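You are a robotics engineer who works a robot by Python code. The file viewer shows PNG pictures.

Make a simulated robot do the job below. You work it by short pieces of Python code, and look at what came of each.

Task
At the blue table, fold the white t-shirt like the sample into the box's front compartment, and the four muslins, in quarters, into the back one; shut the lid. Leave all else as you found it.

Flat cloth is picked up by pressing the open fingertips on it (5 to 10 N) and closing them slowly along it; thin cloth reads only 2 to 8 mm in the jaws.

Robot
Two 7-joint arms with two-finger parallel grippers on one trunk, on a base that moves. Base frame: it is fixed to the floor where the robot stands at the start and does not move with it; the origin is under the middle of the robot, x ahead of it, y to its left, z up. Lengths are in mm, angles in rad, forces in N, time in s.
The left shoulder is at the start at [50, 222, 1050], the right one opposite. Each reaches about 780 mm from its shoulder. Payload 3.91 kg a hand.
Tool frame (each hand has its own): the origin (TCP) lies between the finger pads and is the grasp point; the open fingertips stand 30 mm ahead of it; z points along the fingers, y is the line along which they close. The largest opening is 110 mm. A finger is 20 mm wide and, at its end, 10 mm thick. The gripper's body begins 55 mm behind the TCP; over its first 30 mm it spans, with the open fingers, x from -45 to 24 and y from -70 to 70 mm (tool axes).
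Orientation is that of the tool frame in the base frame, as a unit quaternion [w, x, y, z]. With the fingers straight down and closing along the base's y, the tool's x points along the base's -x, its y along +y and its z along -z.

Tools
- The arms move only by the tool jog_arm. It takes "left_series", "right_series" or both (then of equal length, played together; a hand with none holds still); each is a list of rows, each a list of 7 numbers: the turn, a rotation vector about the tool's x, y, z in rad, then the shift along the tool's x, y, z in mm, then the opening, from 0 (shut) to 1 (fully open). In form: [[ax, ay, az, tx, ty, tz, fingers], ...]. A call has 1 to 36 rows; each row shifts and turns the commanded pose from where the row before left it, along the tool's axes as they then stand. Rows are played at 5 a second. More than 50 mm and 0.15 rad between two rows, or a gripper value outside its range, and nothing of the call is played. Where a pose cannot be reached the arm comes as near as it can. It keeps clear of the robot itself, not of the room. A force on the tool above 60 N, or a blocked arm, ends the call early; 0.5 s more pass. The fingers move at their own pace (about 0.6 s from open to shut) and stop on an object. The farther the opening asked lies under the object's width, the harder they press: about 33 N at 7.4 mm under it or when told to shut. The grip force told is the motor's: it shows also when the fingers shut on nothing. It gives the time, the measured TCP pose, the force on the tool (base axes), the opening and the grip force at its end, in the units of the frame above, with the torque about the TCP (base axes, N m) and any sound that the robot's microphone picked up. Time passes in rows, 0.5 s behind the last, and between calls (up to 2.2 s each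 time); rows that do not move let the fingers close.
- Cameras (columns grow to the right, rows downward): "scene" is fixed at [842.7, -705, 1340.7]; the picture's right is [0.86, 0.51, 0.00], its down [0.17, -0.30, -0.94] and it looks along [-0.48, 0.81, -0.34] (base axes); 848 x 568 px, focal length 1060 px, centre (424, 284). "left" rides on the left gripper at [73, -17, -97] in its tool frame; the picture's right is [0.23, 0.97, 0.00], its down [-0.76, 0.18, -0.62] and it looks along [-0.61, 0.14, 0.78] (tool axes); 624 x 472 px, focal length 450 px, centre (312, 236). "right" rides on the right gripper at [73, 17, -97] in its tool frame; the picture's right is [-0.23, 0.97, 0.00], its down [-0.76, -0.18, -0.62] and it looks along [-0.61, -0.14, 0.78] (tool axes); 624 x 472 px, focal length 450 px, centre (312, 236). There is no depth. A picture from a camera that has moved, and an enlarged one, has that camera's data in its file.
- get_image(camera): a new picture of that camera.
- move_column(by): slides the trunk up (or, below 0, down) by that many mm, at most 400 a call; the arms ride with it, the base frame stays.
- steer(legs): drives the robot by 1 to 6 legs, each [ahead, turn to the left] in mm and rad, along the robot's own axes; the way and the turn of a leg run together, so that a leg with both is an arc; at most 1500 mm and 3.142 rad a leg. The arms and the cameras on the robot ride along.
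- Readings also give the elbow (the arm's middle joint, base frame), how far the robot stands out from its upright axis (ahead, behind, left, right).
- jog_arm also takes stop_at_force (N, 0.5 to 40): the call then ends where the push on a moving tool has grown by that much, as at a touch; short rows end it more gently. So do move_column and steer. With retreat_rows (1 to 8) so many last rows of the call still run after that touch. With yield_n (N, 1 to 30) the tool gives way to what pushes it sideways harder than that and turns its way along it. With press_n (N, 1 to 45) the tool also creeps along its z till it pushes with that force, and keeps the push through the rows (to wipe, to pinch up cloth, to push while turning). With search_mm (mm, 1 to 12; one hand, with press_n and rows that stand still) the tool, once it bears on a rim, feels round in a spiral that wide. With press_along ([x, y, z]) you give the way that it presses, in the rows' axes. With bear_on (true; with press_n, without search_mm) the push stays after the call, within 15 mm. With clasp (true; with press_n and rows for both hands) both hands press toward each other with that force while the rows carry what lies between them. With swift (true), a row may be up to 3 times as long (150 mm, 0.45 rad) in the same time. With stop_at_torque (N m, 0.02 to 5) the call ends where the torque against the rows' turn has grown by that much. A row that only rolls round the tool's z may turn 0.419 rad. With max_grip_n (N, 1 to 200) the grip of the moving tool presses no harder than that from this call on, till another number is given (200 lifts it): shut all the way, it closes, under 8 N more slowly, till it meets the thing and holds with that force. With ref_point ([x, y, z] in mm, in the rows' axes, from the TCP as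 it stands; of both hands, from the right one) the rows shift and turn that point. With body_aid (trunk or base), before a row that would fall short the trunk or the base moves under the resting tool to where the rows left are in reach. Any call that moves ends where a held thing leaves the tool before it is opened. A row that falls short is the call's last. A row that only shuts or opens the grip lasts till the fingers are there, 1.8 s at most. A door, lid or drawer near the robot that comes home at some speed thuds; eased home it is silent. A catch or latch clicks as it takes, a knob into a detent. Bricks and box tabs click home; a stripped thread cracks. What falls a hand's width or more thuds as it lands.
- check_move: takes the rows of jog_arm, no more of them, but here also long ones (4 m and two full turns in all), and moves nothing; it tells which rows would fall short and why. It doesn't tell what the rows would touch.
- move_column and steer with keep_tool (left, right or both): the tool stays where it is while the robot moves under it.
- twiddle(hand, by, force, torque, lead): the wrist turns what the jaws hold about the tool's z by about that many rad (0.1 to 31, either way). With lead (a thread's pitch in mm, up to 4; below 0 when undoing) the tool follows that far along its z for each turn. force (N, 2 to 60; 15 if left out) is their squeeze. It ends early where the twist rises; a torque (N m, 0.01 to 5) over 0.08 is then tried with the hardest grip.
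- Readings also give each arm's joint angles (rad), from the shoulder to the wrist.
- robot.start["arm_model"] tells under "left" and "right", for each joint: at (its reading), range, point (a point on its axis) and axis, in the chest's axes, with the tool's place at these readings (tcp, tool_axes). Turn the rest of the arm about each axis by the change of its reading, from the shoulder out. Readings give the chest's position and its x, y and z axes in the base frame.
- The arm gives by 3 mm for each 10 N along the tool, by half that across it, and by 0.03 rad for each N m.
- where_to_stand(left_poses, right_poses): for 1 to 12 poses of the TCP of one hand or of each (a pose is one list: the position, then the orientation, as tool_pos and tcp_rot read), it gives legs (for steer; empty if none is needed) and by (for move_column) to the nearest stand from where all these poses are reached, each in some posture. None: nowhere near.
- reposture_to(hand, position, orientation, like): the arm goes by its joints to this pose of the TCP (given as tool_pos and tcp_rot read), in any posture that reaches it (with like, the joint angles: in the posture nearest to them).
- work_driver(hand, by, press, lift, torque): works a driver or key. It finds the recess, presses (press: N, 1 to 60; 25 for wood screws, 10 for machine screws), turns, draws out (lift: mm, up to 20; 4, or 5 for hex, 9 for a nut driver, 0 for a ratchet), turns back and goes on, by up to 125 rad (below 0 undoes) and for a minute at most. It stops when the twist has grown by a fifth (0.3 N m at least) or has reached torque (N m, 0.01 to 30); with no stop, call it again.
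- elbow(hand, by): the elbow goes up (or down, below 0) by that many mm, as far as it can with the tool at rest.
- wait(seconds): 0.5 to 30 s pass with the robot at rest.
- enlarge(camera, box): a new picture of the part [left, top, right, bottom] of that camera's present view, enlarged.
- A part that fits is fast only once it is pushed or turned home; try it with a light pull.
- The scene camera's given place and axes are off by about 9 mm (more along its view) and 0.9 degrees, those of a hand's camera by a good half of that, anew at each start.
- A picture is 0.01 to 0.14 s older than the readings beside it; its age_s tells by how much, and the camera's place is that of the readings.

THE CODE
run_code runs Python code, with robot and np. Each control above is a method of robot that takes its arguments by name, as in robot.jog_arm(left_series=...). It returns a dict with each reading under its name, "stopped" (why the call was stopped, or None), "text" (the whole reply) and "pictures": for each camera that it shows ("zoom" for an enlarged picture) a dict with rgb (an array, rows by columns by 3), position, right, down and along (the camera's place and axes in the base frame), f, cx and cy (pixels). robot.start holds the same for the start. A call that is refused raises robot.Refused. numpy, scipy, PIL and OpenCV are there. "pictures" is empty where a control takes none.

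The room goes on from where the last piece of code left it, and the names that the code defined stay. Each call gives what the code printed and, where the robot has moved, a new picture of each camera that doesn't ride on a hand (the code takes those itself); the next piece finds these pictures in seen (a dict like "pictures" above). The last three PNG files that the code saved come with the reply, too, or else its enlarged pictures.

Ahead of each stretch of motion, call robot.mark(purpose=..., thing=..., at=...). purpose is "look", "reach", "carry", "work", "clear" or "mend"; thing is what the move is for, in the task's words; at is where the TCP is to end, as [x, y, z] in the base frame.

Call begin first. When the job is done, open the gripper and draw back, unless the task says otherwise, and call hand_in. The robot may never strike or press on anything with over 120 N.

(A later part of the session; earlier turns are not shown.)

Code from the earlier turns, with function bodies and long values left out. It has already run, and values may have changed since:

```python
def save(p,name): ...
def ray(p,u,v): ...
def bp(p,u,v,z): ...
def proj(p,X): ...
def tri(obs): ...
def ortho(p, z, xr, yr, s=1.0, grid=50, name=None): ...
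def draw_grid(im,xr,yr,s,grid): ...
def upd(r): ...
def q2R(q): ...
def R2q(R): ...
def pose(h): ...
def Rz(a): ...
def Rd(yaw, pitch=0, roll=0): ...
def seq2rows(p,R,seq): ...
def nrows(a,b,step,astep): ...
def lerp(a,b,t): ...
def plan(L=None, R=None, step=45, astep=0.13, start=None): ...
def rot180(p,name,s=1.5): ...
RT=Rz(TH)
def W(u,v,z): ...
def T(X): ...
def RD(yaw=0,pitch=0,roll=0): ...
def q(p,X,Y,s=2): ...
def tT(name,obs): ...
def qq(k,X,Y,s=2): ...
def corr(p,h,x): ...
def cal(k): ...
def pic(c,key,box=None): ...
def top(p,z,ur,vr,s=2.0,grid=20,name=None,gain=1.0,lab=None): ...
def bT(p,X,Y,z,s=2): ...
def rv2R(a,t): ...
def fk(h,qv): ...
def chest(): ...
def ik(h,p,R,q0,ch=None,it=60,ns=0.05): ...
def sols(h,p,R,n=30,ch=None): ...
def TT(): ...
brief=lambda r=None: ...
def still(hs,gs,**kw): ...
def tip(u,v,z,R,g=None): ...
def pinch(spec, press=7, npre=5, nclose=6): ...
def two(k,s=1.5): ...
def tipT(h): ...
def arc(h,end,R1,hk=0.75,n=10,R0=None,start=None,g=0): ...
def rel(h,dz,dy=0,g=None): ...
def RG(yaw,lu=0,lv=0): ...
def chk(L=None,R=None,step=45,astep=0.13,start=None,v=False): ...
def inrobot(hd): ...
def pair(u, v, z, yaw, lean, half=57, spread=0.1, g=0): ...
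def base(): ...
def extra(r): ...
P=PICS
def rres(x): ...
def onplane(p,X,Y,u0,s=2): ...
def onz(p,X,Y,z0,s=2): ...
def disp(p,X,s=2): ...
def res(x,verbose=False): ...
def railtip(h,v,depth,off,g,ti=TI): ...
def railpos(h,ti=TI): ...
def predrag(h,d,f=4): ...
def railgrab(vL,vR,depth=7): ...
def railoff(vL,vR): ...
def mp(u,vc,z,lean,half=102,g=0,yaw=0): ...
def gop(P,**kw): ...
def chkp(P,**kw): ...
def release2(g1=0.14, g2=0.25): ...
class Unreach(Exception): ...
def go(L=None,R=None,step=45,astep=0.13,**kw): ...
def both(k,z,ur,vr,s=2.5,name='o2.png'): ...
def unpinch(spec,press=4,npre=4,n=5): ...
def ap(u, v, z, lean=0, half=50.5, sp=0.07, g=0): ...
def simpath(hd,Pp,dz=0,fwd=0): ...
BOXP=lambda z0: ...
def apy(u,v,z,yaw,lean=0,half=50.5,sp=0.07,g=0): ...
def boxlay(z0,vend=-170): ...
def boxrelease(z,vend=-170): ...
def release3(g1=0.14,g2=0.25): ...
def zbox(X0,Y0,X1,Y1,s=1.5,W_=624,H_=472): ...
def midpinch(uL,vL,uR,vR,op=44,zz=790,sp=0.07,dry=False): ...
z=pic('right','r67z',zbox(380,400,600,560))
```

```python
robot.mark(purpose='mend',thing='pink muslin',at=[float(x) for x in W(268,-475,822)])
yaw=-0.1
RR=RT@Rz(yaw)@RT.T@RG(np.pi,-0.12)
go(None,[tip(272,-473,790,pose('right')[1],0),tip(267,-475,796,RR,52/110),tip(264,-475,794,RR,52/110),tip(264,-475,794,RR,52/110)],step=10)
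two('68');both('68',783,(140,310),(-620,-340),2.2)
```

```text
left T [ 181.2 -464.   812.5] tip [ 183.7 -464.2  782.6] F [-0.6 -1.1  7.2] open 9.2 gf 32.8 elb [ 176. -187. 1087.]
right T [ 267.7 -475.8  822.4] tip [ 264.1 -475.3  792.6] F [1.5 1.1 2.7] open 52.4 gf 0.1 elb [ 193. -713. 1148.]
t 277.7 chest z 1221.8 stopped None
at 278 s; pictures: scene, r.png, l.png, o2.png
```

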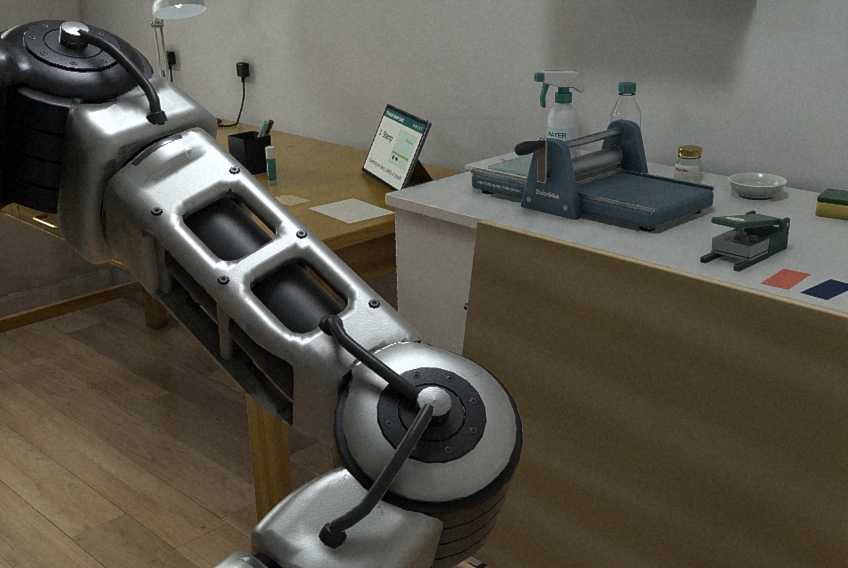

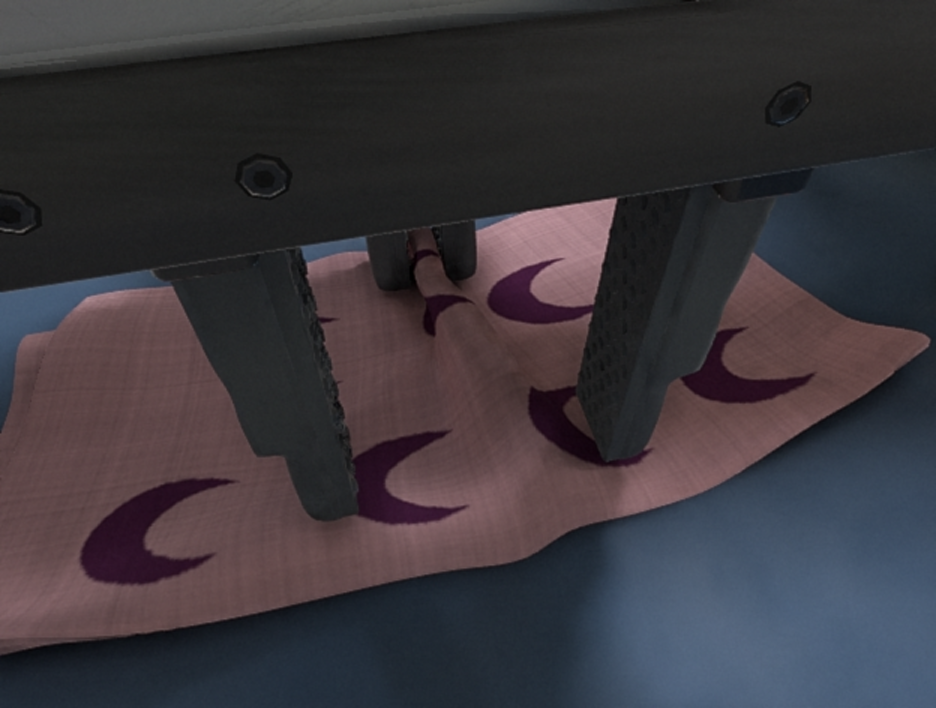

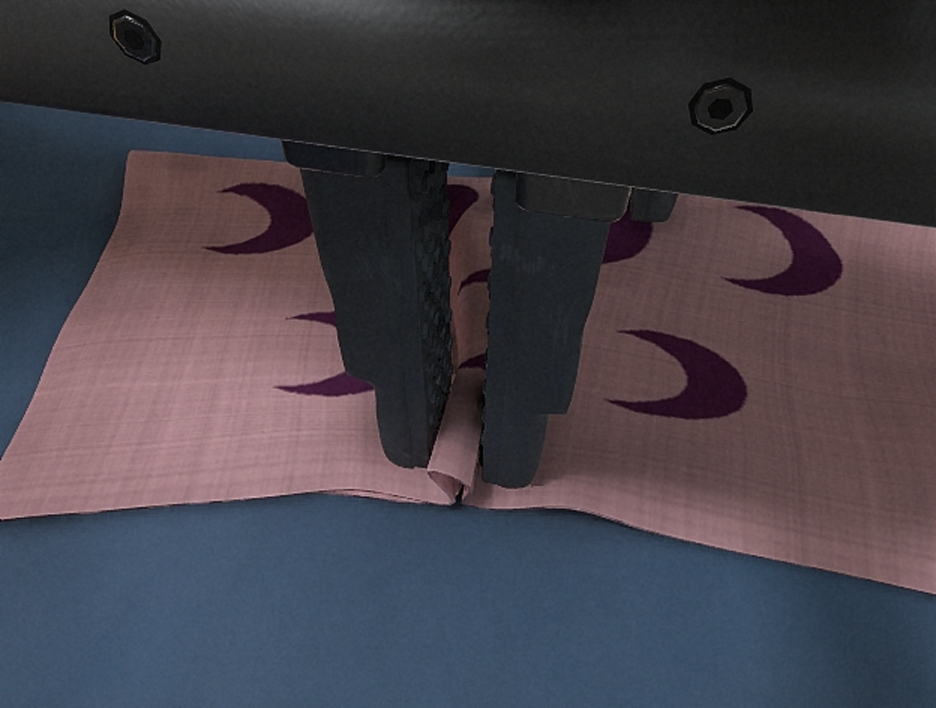

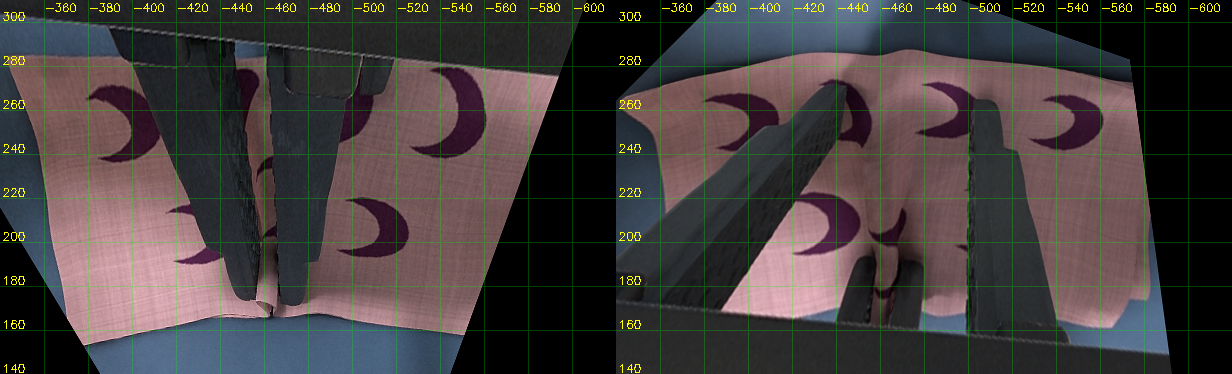

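```python
go(None,[tip(264,-470,789,RR,52/110)],step=10,quiet=True)
pinch({'right':(52,0)},npre=7,nclose=8,press=9);two('69')
z=pic('right','r69z',zbox(380,400,600,560));rot180(z,'z.png',1.5)
```

```text
left T [ 181.  -463.9  812.5] tip [ 183.6 -464.2  782.6] F [ 0.7 -1.8  7.8] open 9.2 gf 32.7 elb [ 176. -187. 1087.]
right T [ 266.3 -468.8  812. ] tip [ 262.7 -468.5  782.2] F [0.9 0.8 9.5] open 2.9 gf 7.1 elb [ 192. -704. 1140.]
t 288.1 chest z 1221.9 stopped None
at 288 s; pictures: scene, r.png, l.png, z.png
```

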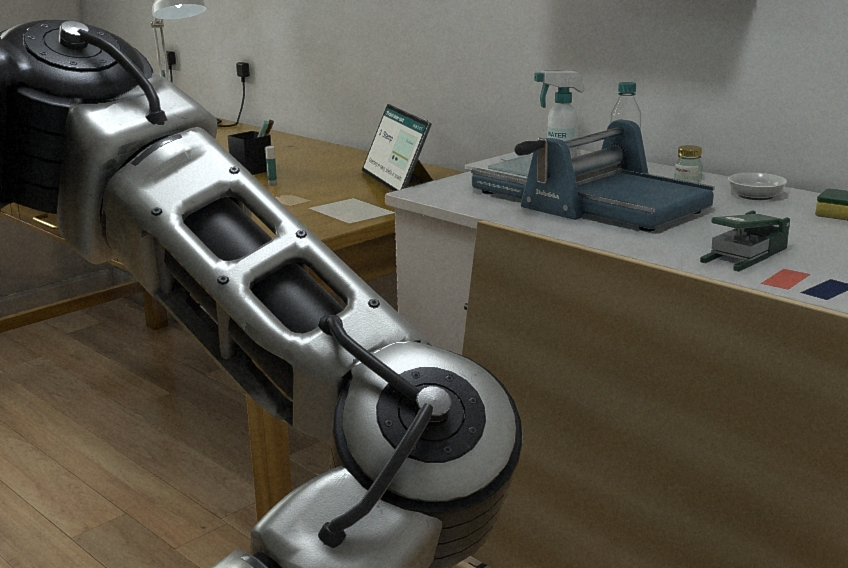

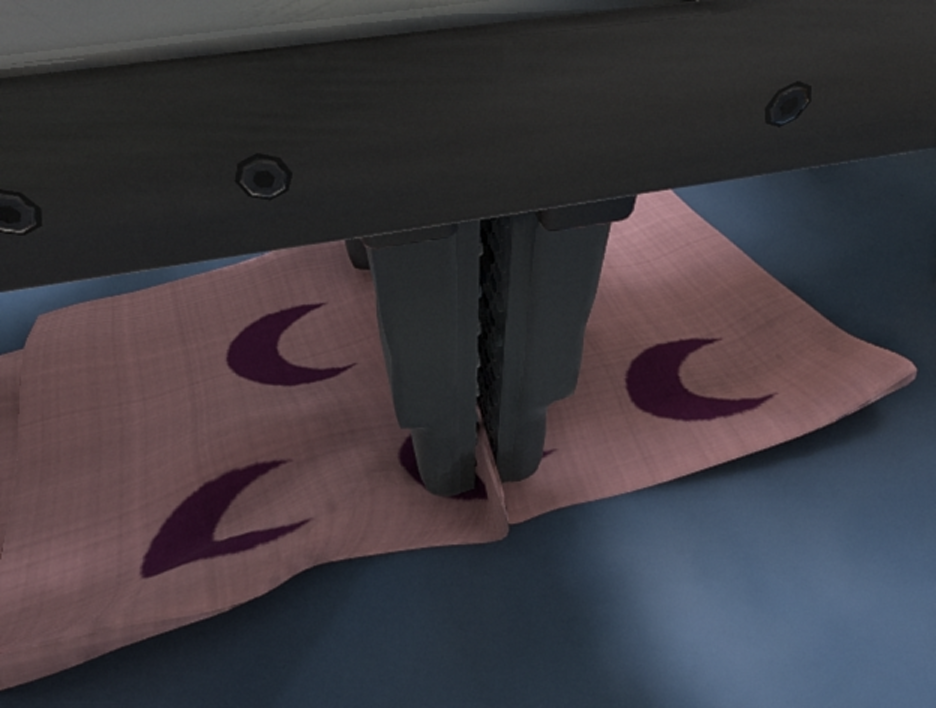

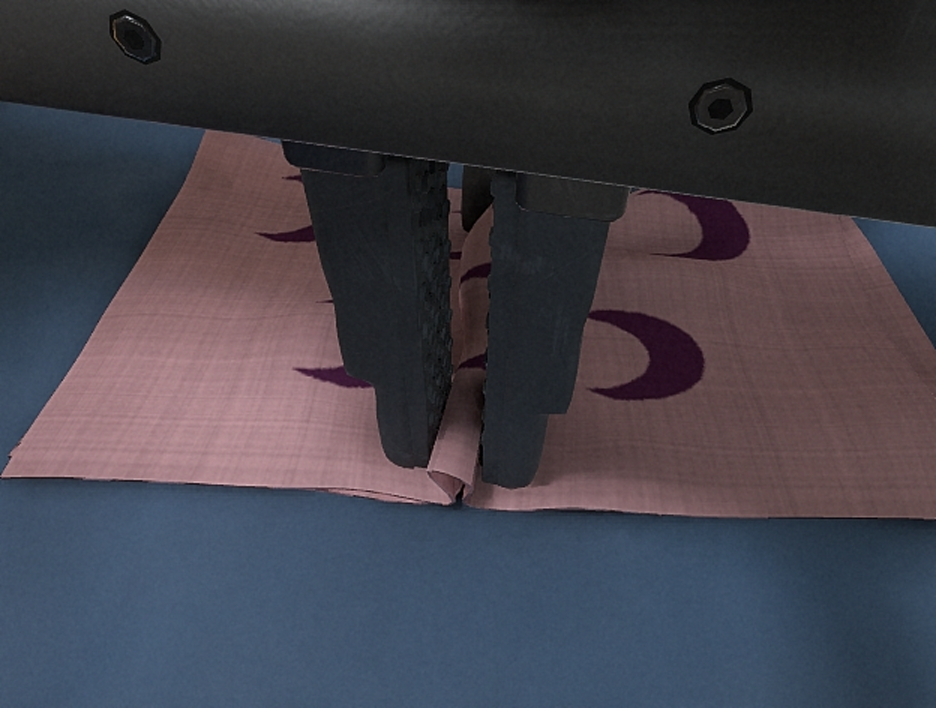

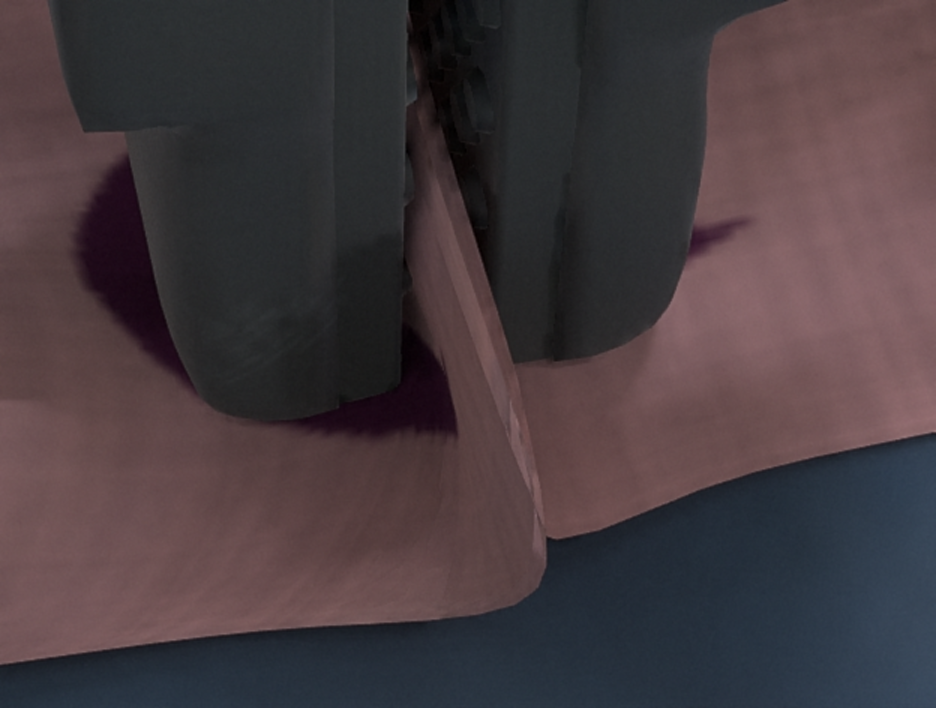

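```python
RL=pose('left')[1]
go([tip(183.6,-464.2,786.5,RL,9/110),tip(183.2,-469,787.5,RL,24/110),tip(183.2,-469,787.5,RL,24/110),tip(183.2,-469,787.5,RL,24/110)],None,step=10)
two('70');z=pic('left','l70z',zbox(330,370,600,560));rot180(z,'z.png',1.5)
```

```text
left T [ 180.3 -468.4  814.8] tip [ 182.9 -468.7  784.9] F [-1.3  1.3 -0.2] open 24.2 gf 0.0 elb [ 176. -191. 1087.]
right T [ 266.3 -468.8  812. ] tip [ 262.8 -468.5  782.2] F [0.9 0.9 9.3] open 2.9 gf 6.3 elb [ 192. -704. 1140.]
t 289.0 chest z 1221.8 stopped None
at 290 s; pictures: scene, r.png, l.png, z.png
```

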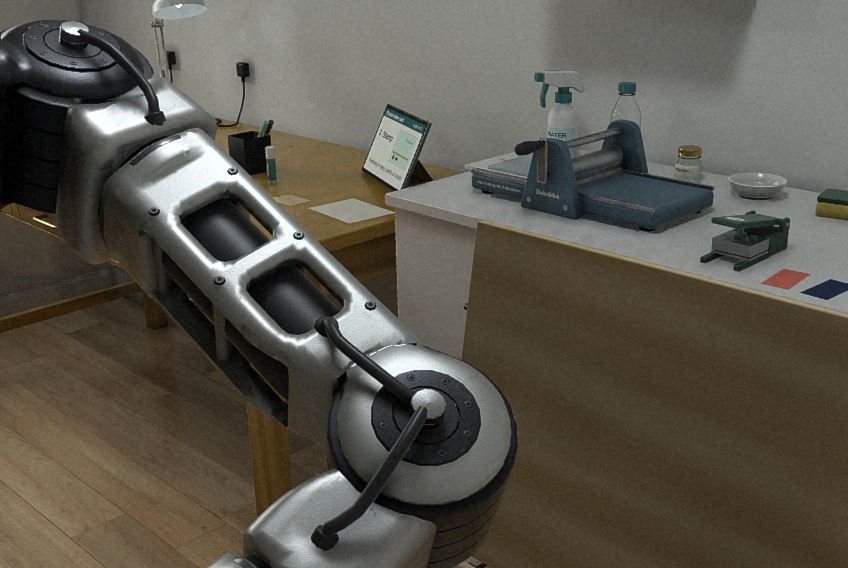

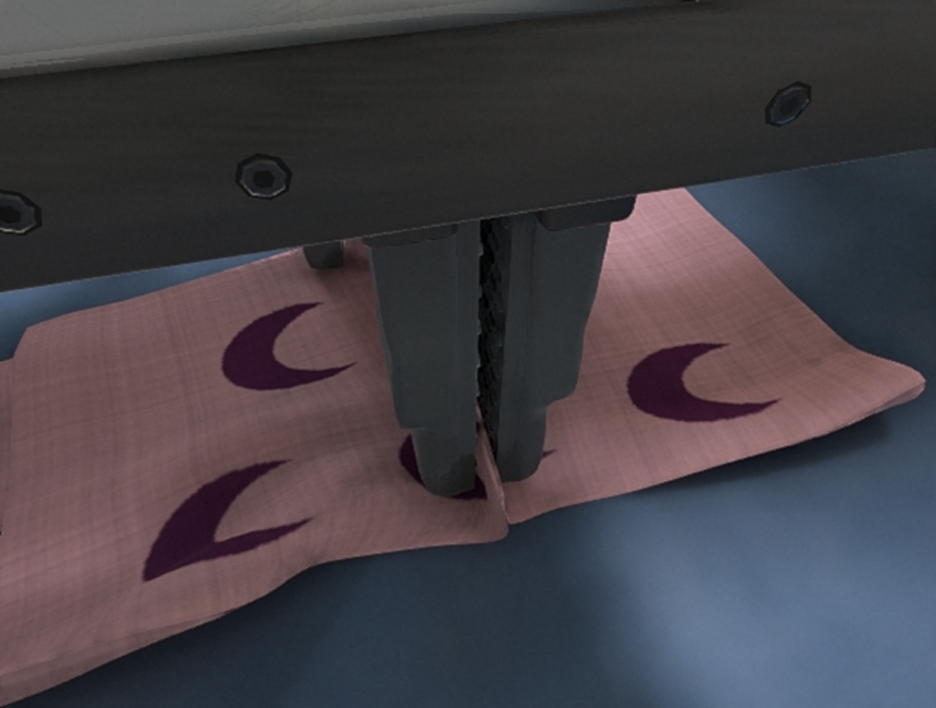

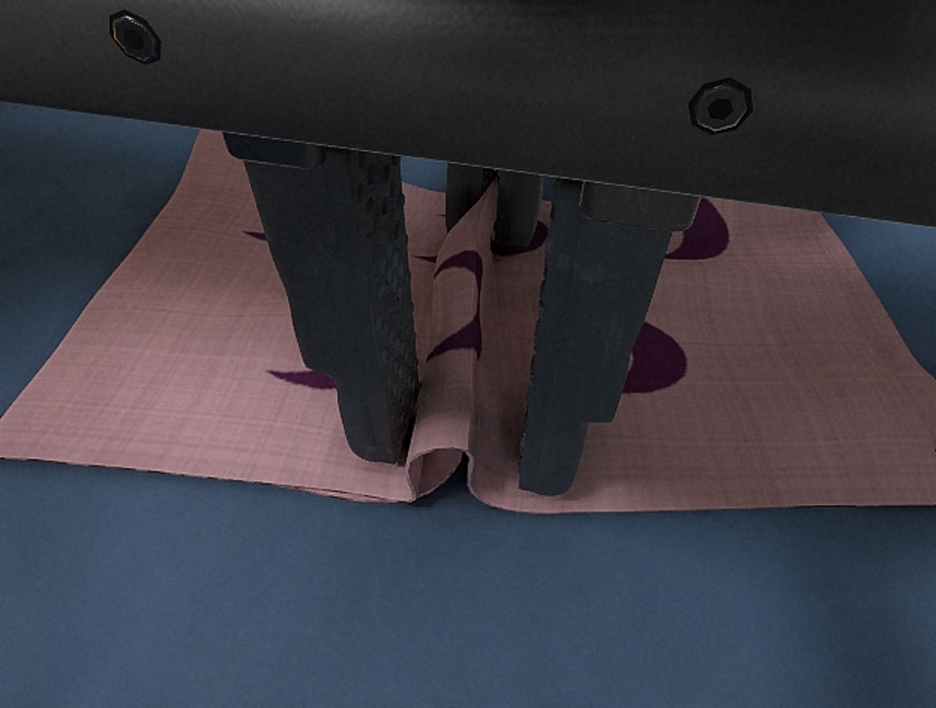

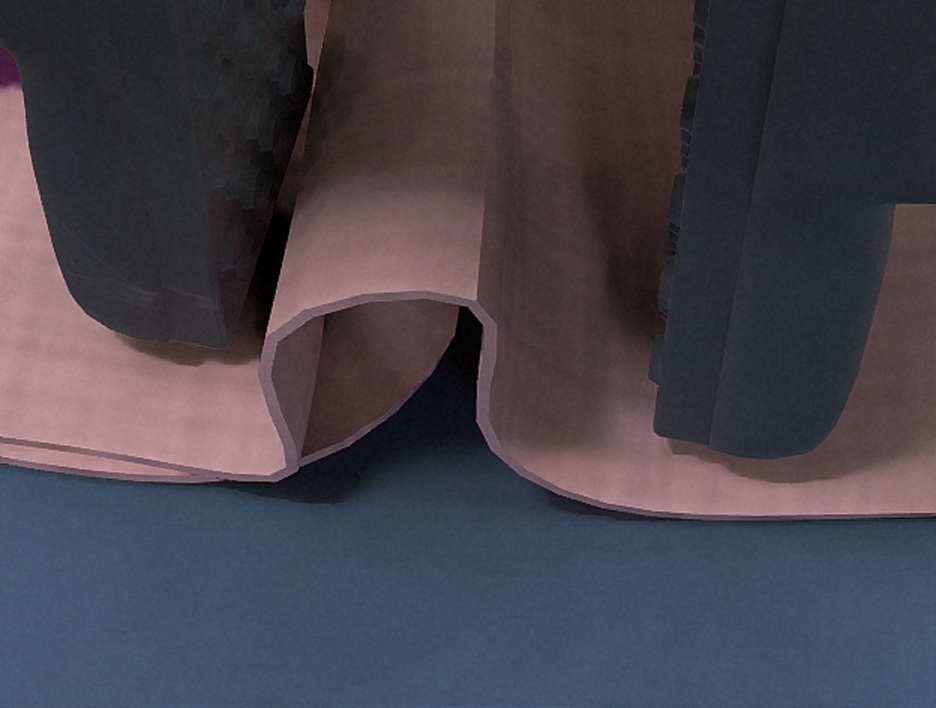

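```python
pinch({'left':(24,0)},npre=5,nclose=3,press=8);two('71');z=pic('left','l71z',zbox(330,370,600,560));rot180(z,'z.png',1.5)
```

```text
left T [ 181.  -468.8  812.4] tip [ 183.5 -468.9  782.5] F [-0.6  2.6  7.9] open 4.0 gf 7.4 elb [ 175. -191. 1086.]
right T [ 266.3 -468.8  812. ] tip [ 262.7 -468.6  782.2] F [1.2 0.8 9.2] open 2.9 gf 6.4 elb [ 192. -704. 1139.]
t 297.0 chest z 1221.9 stopped None
at 297 s; pictures: scene, r.png, l.png, z.png
```

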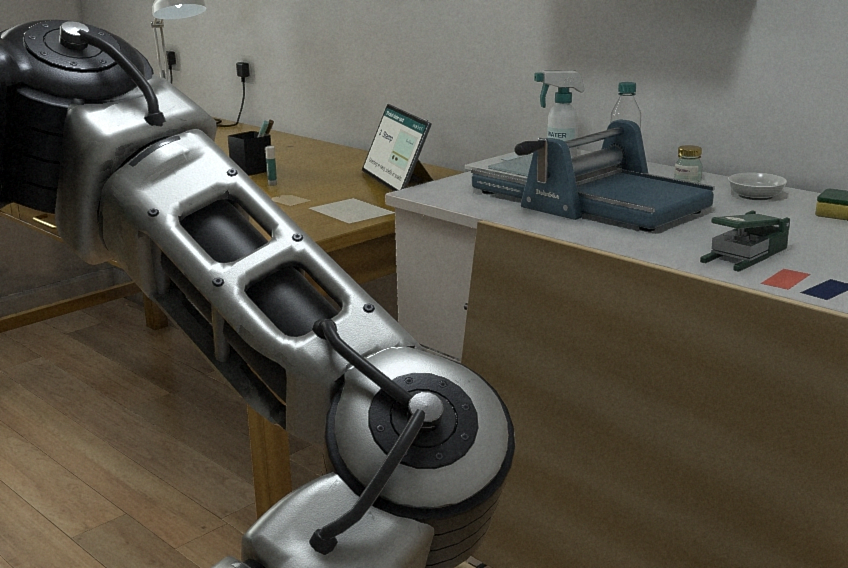

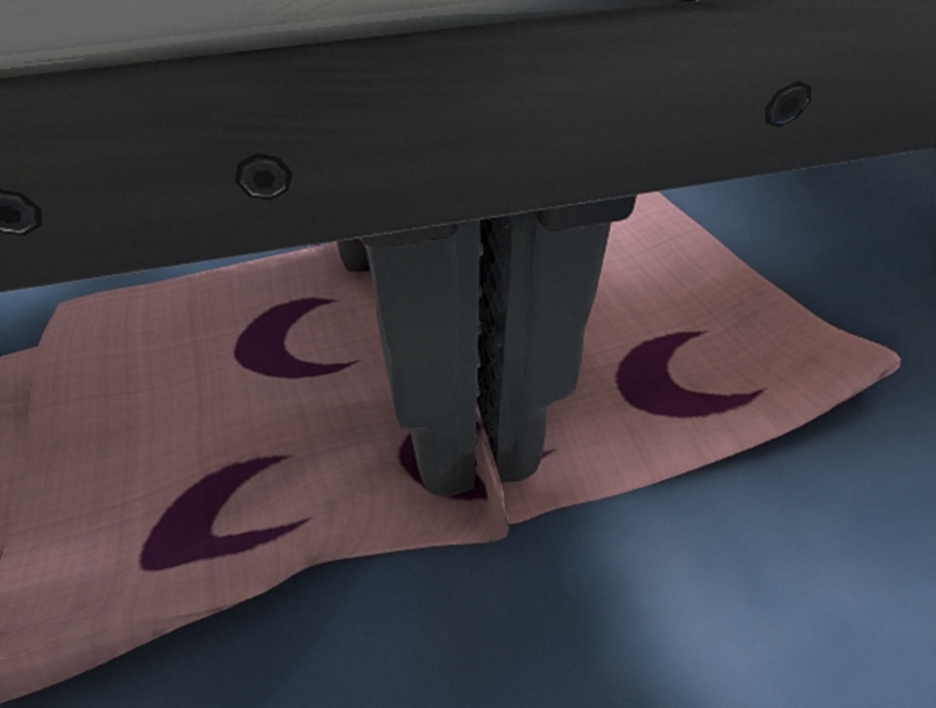

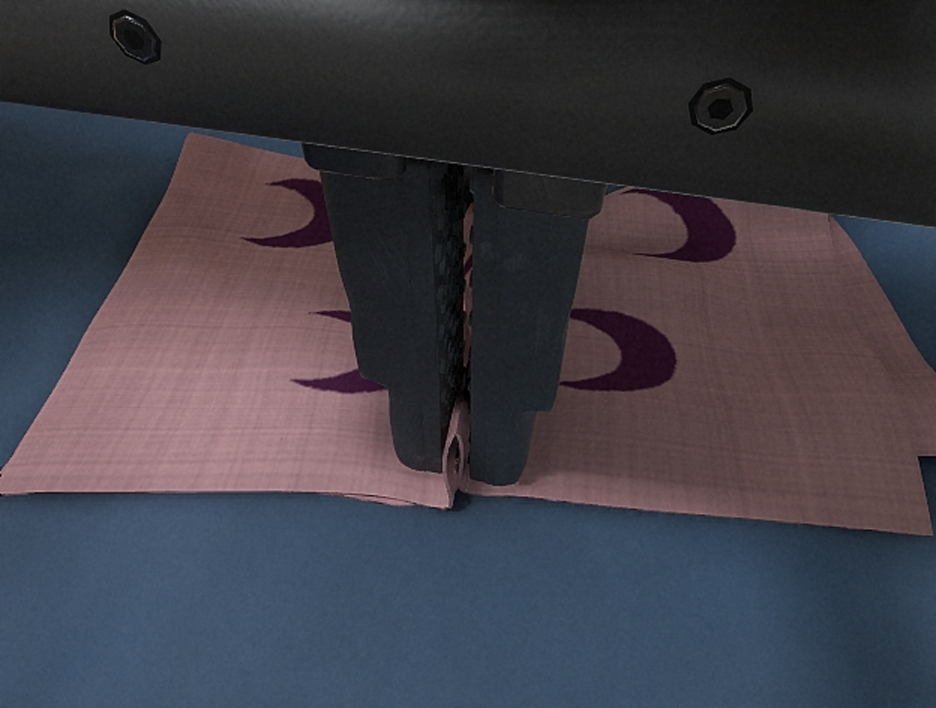

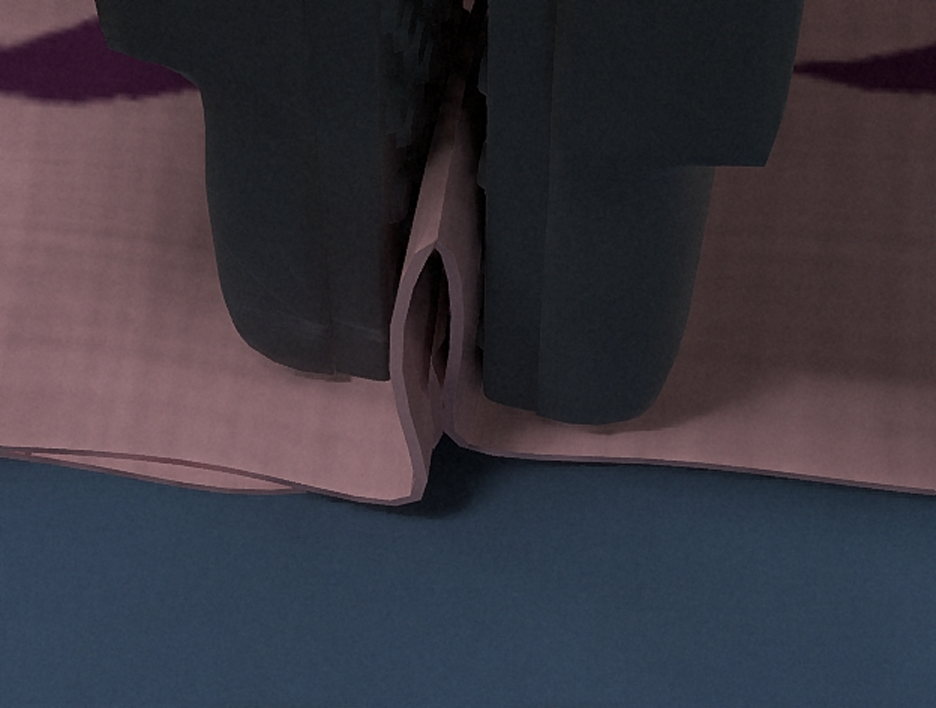

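```python
HF,SP=40.3,0.11
robot.mark(purpose='carry',thing='pink muslin',at=[float(x) for x in W(330,-170,850)])
gop([ap(223.5,-469,800,0,HF,SP),ap(226,-470,850,0,HF,SP),ap(245,-474,945,0,HF,SP),ap(275,-480,1012,0,HF,SP)],step=[8,18,30,35],max_grip_n=200)
two('72')
```

```text
!! left off by [ 0.23  1.05 -3.72]
!! right off by [ 0.64 -1.05 -3.52]
left T [ 231.4 -478.9 1038.1] tip [ 234.7 -479.1 1008.3] F [-1.8  0.5 -2.1] open 3.4 gf 5.5 elb [ 207. -191. 1194.]
right T [ 319.5 -480.9 1038.3] tip [ 316.  -480.9 1008.5] F [0.8 0.  2.8] open 2.9 gf 6.4 elb [ 196. -729. 1257.]
t 300.2 chest z 1221.9 stopped None
at 301 s; pictures: scene, r.png, l.png
```

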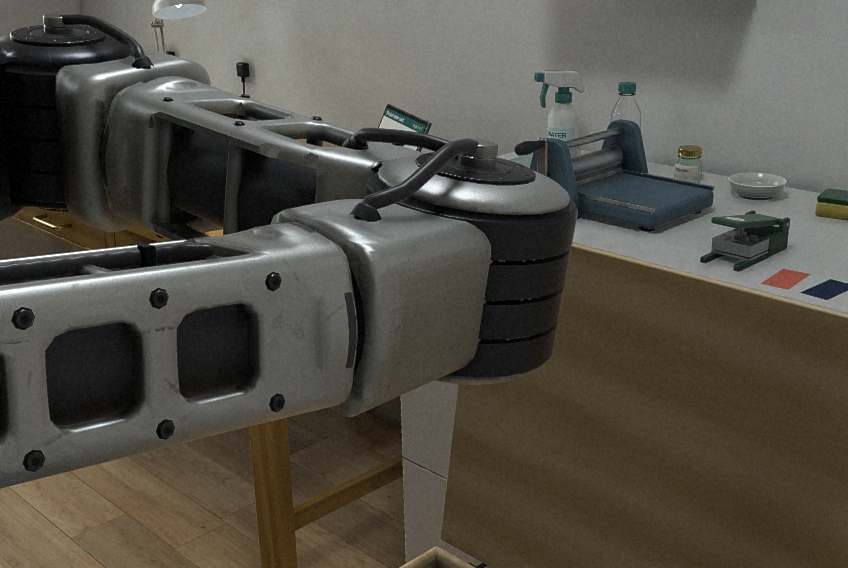

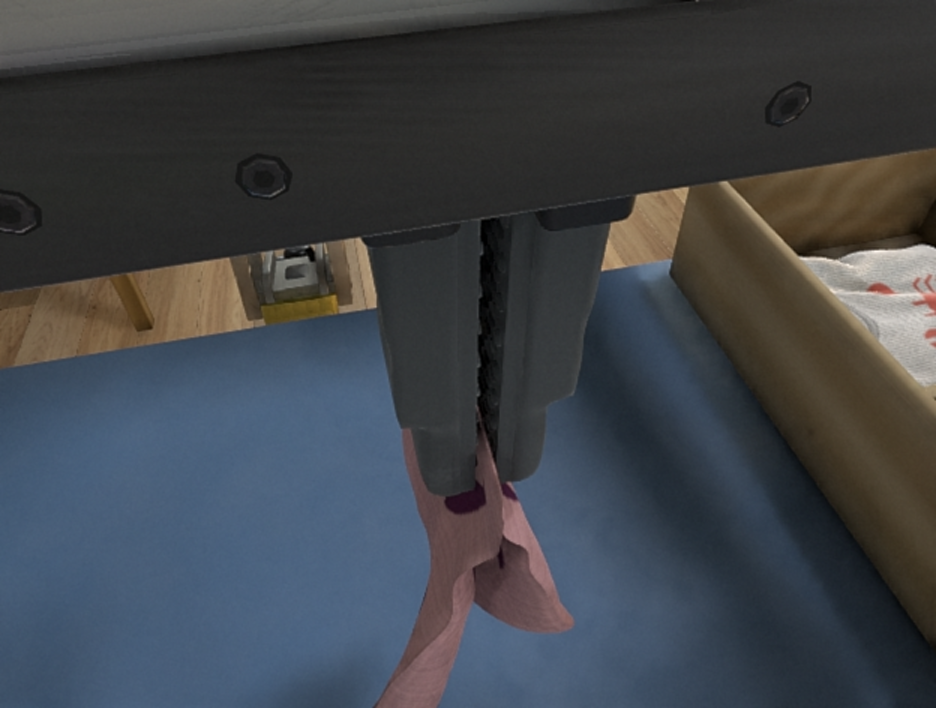

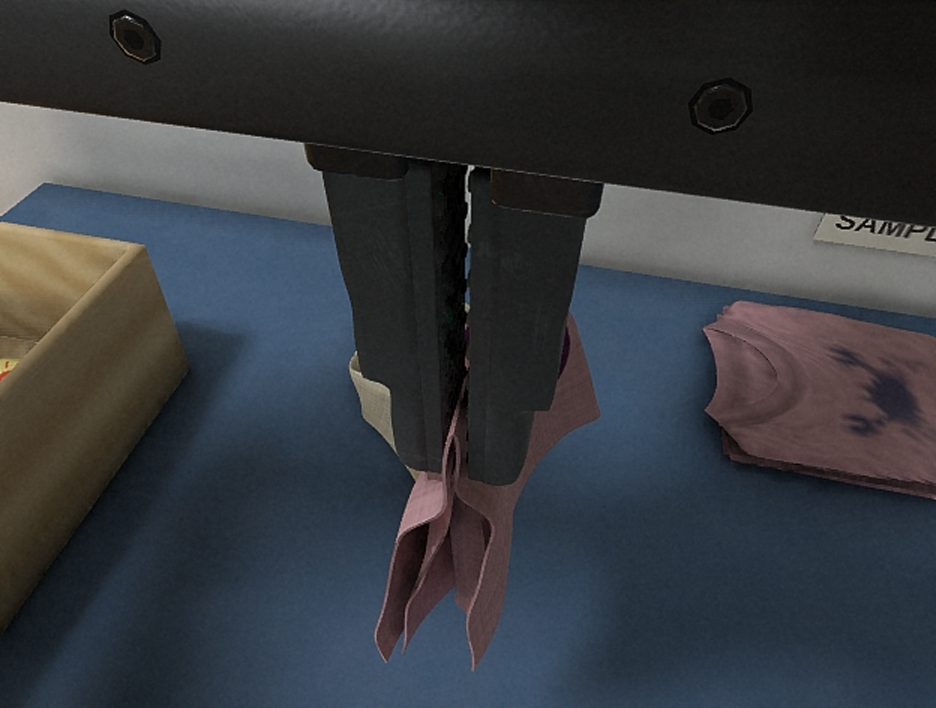

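```python
print(bT(P['l72'],600,415,912,1.5))
r=upd(robot.steer(legs=[[0,0.8]]));extra(r);base()
gop([apy(255,-150,1012,0.4,0.05,HF,SP),ap(330,-125,1008,0.1,HF,SP),ap(330,-82,940,0.3,HF,SP)],step=[40,40,30])
two('73')
```

```text
[ 331.81 -516.42  912.  ]
base [-140. -435.] 0.786 chest [-140. -436. 1222.] [-464.0, 19.0]
left T [286.5 -89.8 968.8] tip [289.7 -80.9 940.3] F [ 1.2 -1.2 -0.9] open 3.4 gf 5.7 elb [ -14.  -83. 1186.]
right T [372.7 -90.4 967.8] tip [369.5 -81.6 939.3] F [ 1.8 -0.7  0.8] open 2.9 gf 6.1 elb [ 317. -421. 1195.]
t 306.5 chest z 1221.4 stopped None
at 308 s; pictures: scene, r.png, l.png
```

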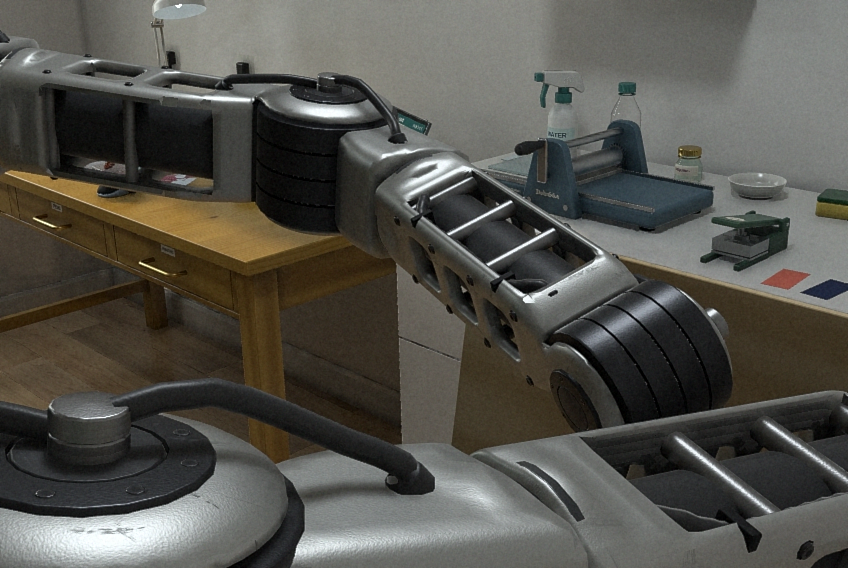

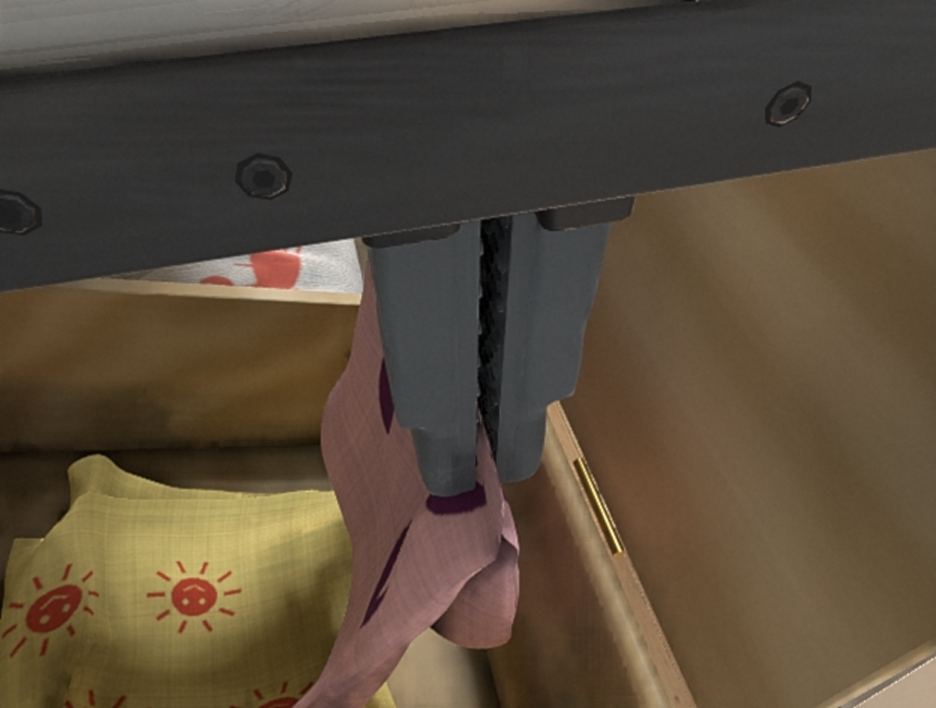

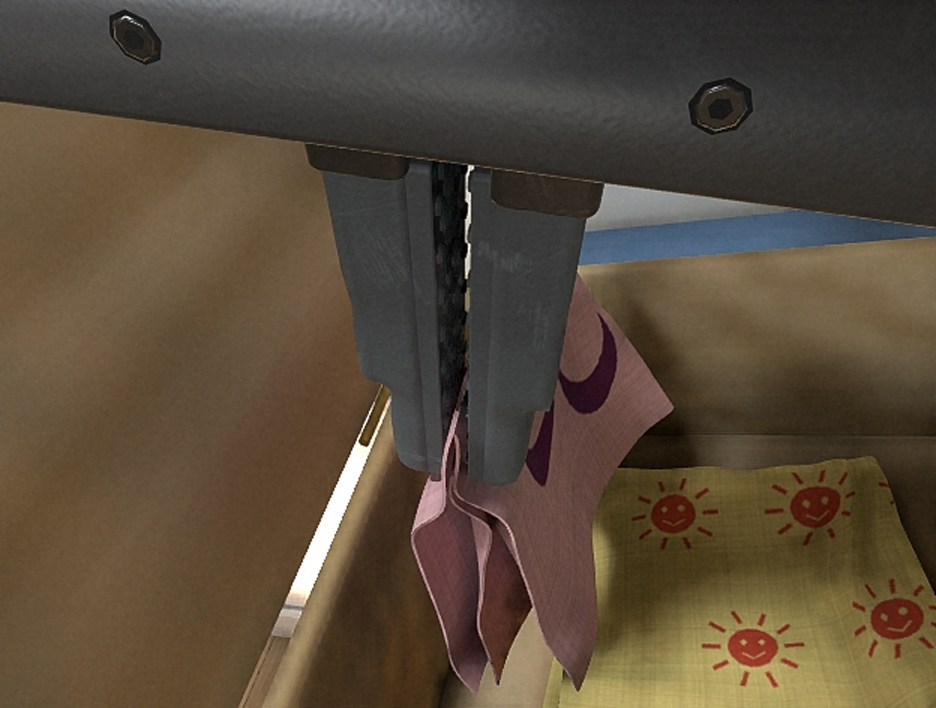

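```python
for xy in [(673,408),(578,690),(497,685),(475,692)]:
    print(xy,[bT(P['l73'],*xy,z,1.5).round(0) for z in (835,845,855)])
for xy in [(322,430),(505,645)]:
    print(xy,[bT(P['r73'],*xy,z,1.5).round(0) for z in (835,845,855)])
both('73',800,(230,430),(-250,-10),2.2)
```

```text
(673, 408) [array([ 393., -115.,  835.]), array([ 384., -116.,  845.]), array([ 374., -117.,  855.])]
(578, 690) [array([279., -89., 835.]), array([276., -91., 845.]), array([272., -93., 855.])]
(497, 685) [array([278., -64., 835.]), array([274., -67., 845.]), array([270., -71., 855.])]
(475, 692) [array([275., -58., 835.]), array([271., -61., 845.]), array([268., -65., 855.])]
(322, 430) [array([275., -93., 835.]), array([283., -95., 845.]), array([292., -97., 855.])]
(505, 645) [array([372., -41., 835.]), array([376., -45., 845.]), array([380., -50., 855.])]
at 308 s; pictures: o2.png
```

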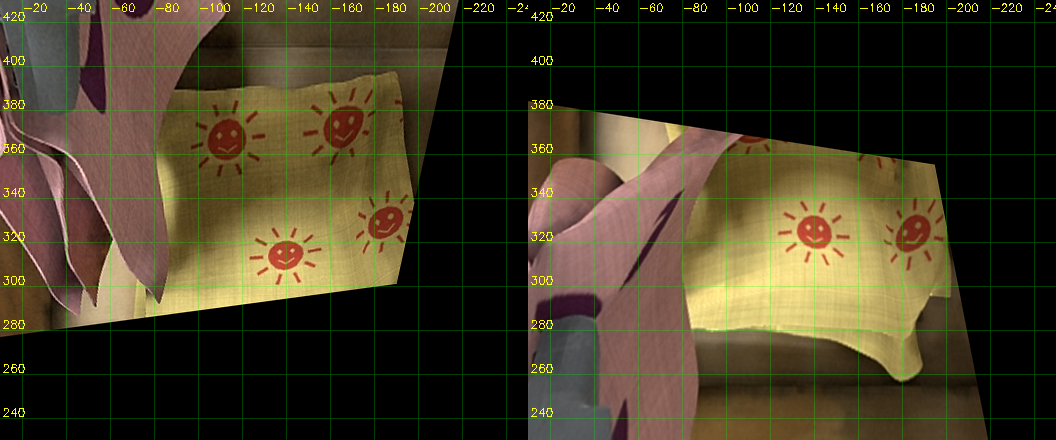

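```python
def lay2(ztop,vend=-192,hang=100,v0=-60,zend=None,u=330):
    zc=ztop+hang;ze=ztop+18 if zend is None else zend
    return [ap(u,v0-4,zc+22,0.45,HF,SP),ap(u,v0,zc+4,0.45,HF,SP),ap(u,v0-16,zc-11,0.42,HF,SP),ap(u,v0-50,zc-29,0.35,HF,SP),ap(u,v0-90,zc-53,0.25,HF,SP),ap(u,vend+12,ze+9,0.12,HF,SP),ap(u,vend,ze,0.06,HF,SP)]
Pth=lay2(801)
gop(Pth,step=[15,12,12,14,16,14,10]);two('74')
```

```text
left T [ 285.9 -195.   848.7] tip [ 289.2 -193.4  818.9] F [-1.5  0.9 -0.6] open 3.2 gf 4.9 elb [  -6. -138. 1112.]
right T [ 373.9 -194.4  849.2] tip [ 370.5 -192.7  819.4] F [0.4 1.7 2.1] open 2.9 gf 6.6 elb [ 327. -460. 1156.]
t 311.7 chest z 1221.7 stopped None
at 312 s; pictures: scene, r.png, l.png
```

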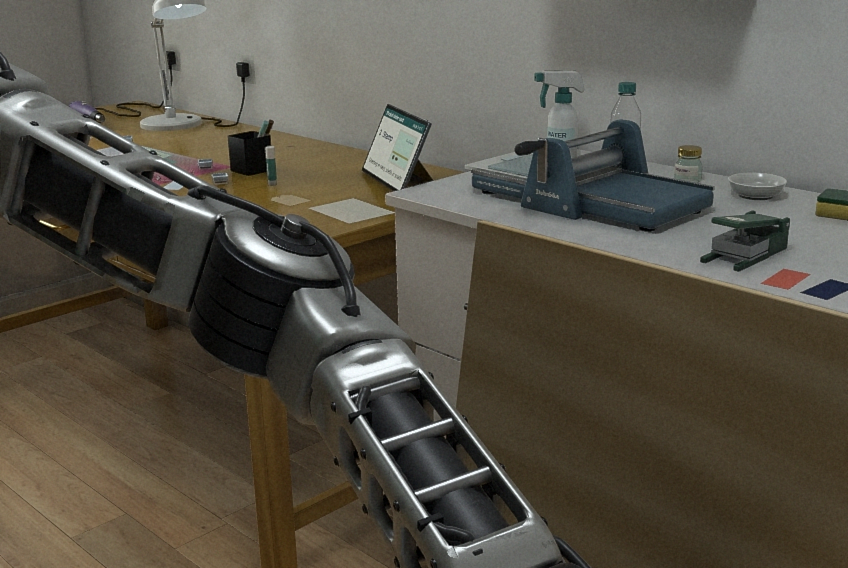

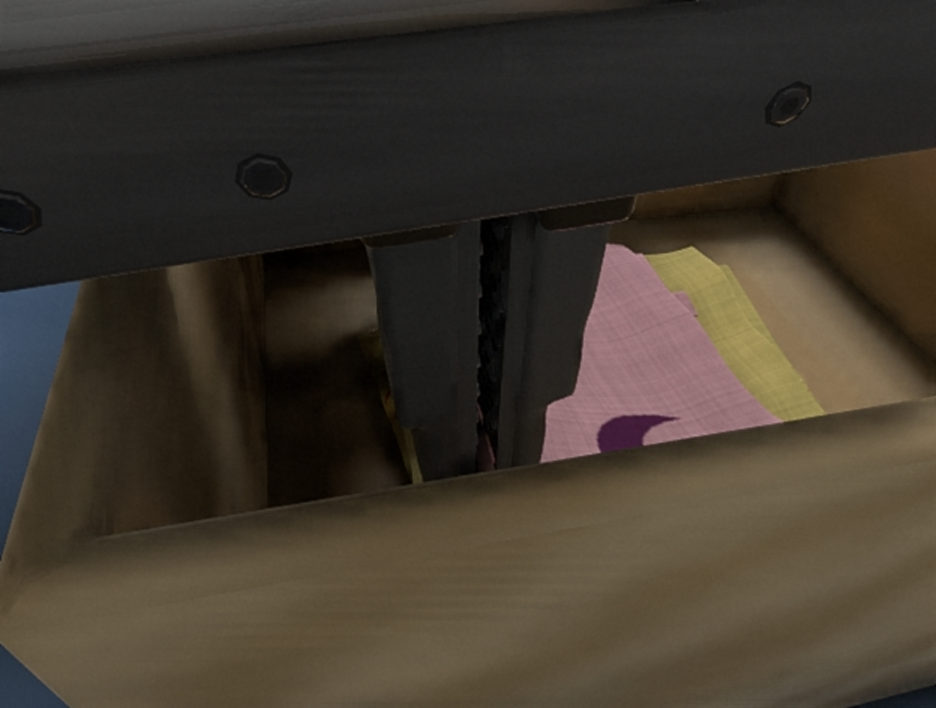

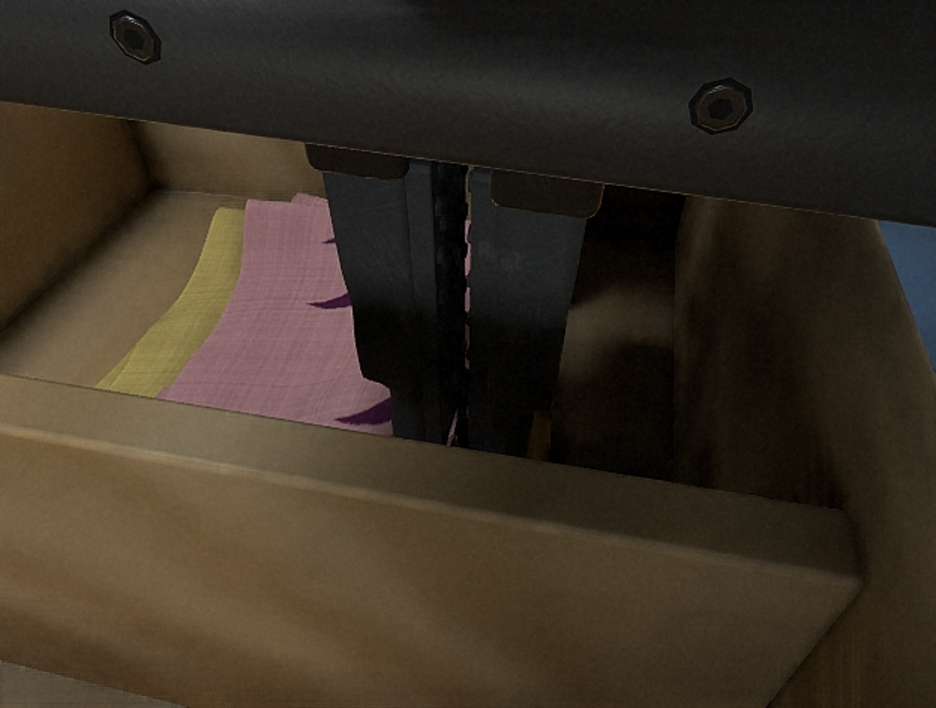

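```python
def boxrelease(z,vend,u=330):
    gop([ap(u,vend-4,z+1,0.05,HF+0.5,SP,g=0.13),ap(u,vend-7,z+9,0.03,HF+3,SP,g=0.18),ap(u,vend-9,z+35,0.0,HF+8,SP,g=0.2),ap(u-5,vend+5,z+90,0.0,54,0.08,g=0.4),ap(320,-160,975,0.0,62,0.05,g=1.0)],step=[15,15,20,30,40])
robot.mark(purpose='clear',thing='pink muslin',at=[float(x) for x in W(320,-160,1005)])
boxrelease(819,-192);two('75');both('75',808,(230,430),(-250,-10),2.4)
```

```text
left T [ 256.9 -160.8 1005.9] tip [ 258.5 -160.6  975.9] F [-1.2  0.1 -0.7] open 110.0 gf 0.0 elb [ -24.  -65. 1190.]
right T [ 383.1 -160.7 1005.4] tip [ 381.5 -160.6  975.4] F [0.4 0.7 0.4] open 109.7 gf 0.0 elb [ 326. -439. 1237.]
t 313.7 chest z 1222.1 stopped None
at 314 s; pictures: scene, r.png, l.png, o2.png
```

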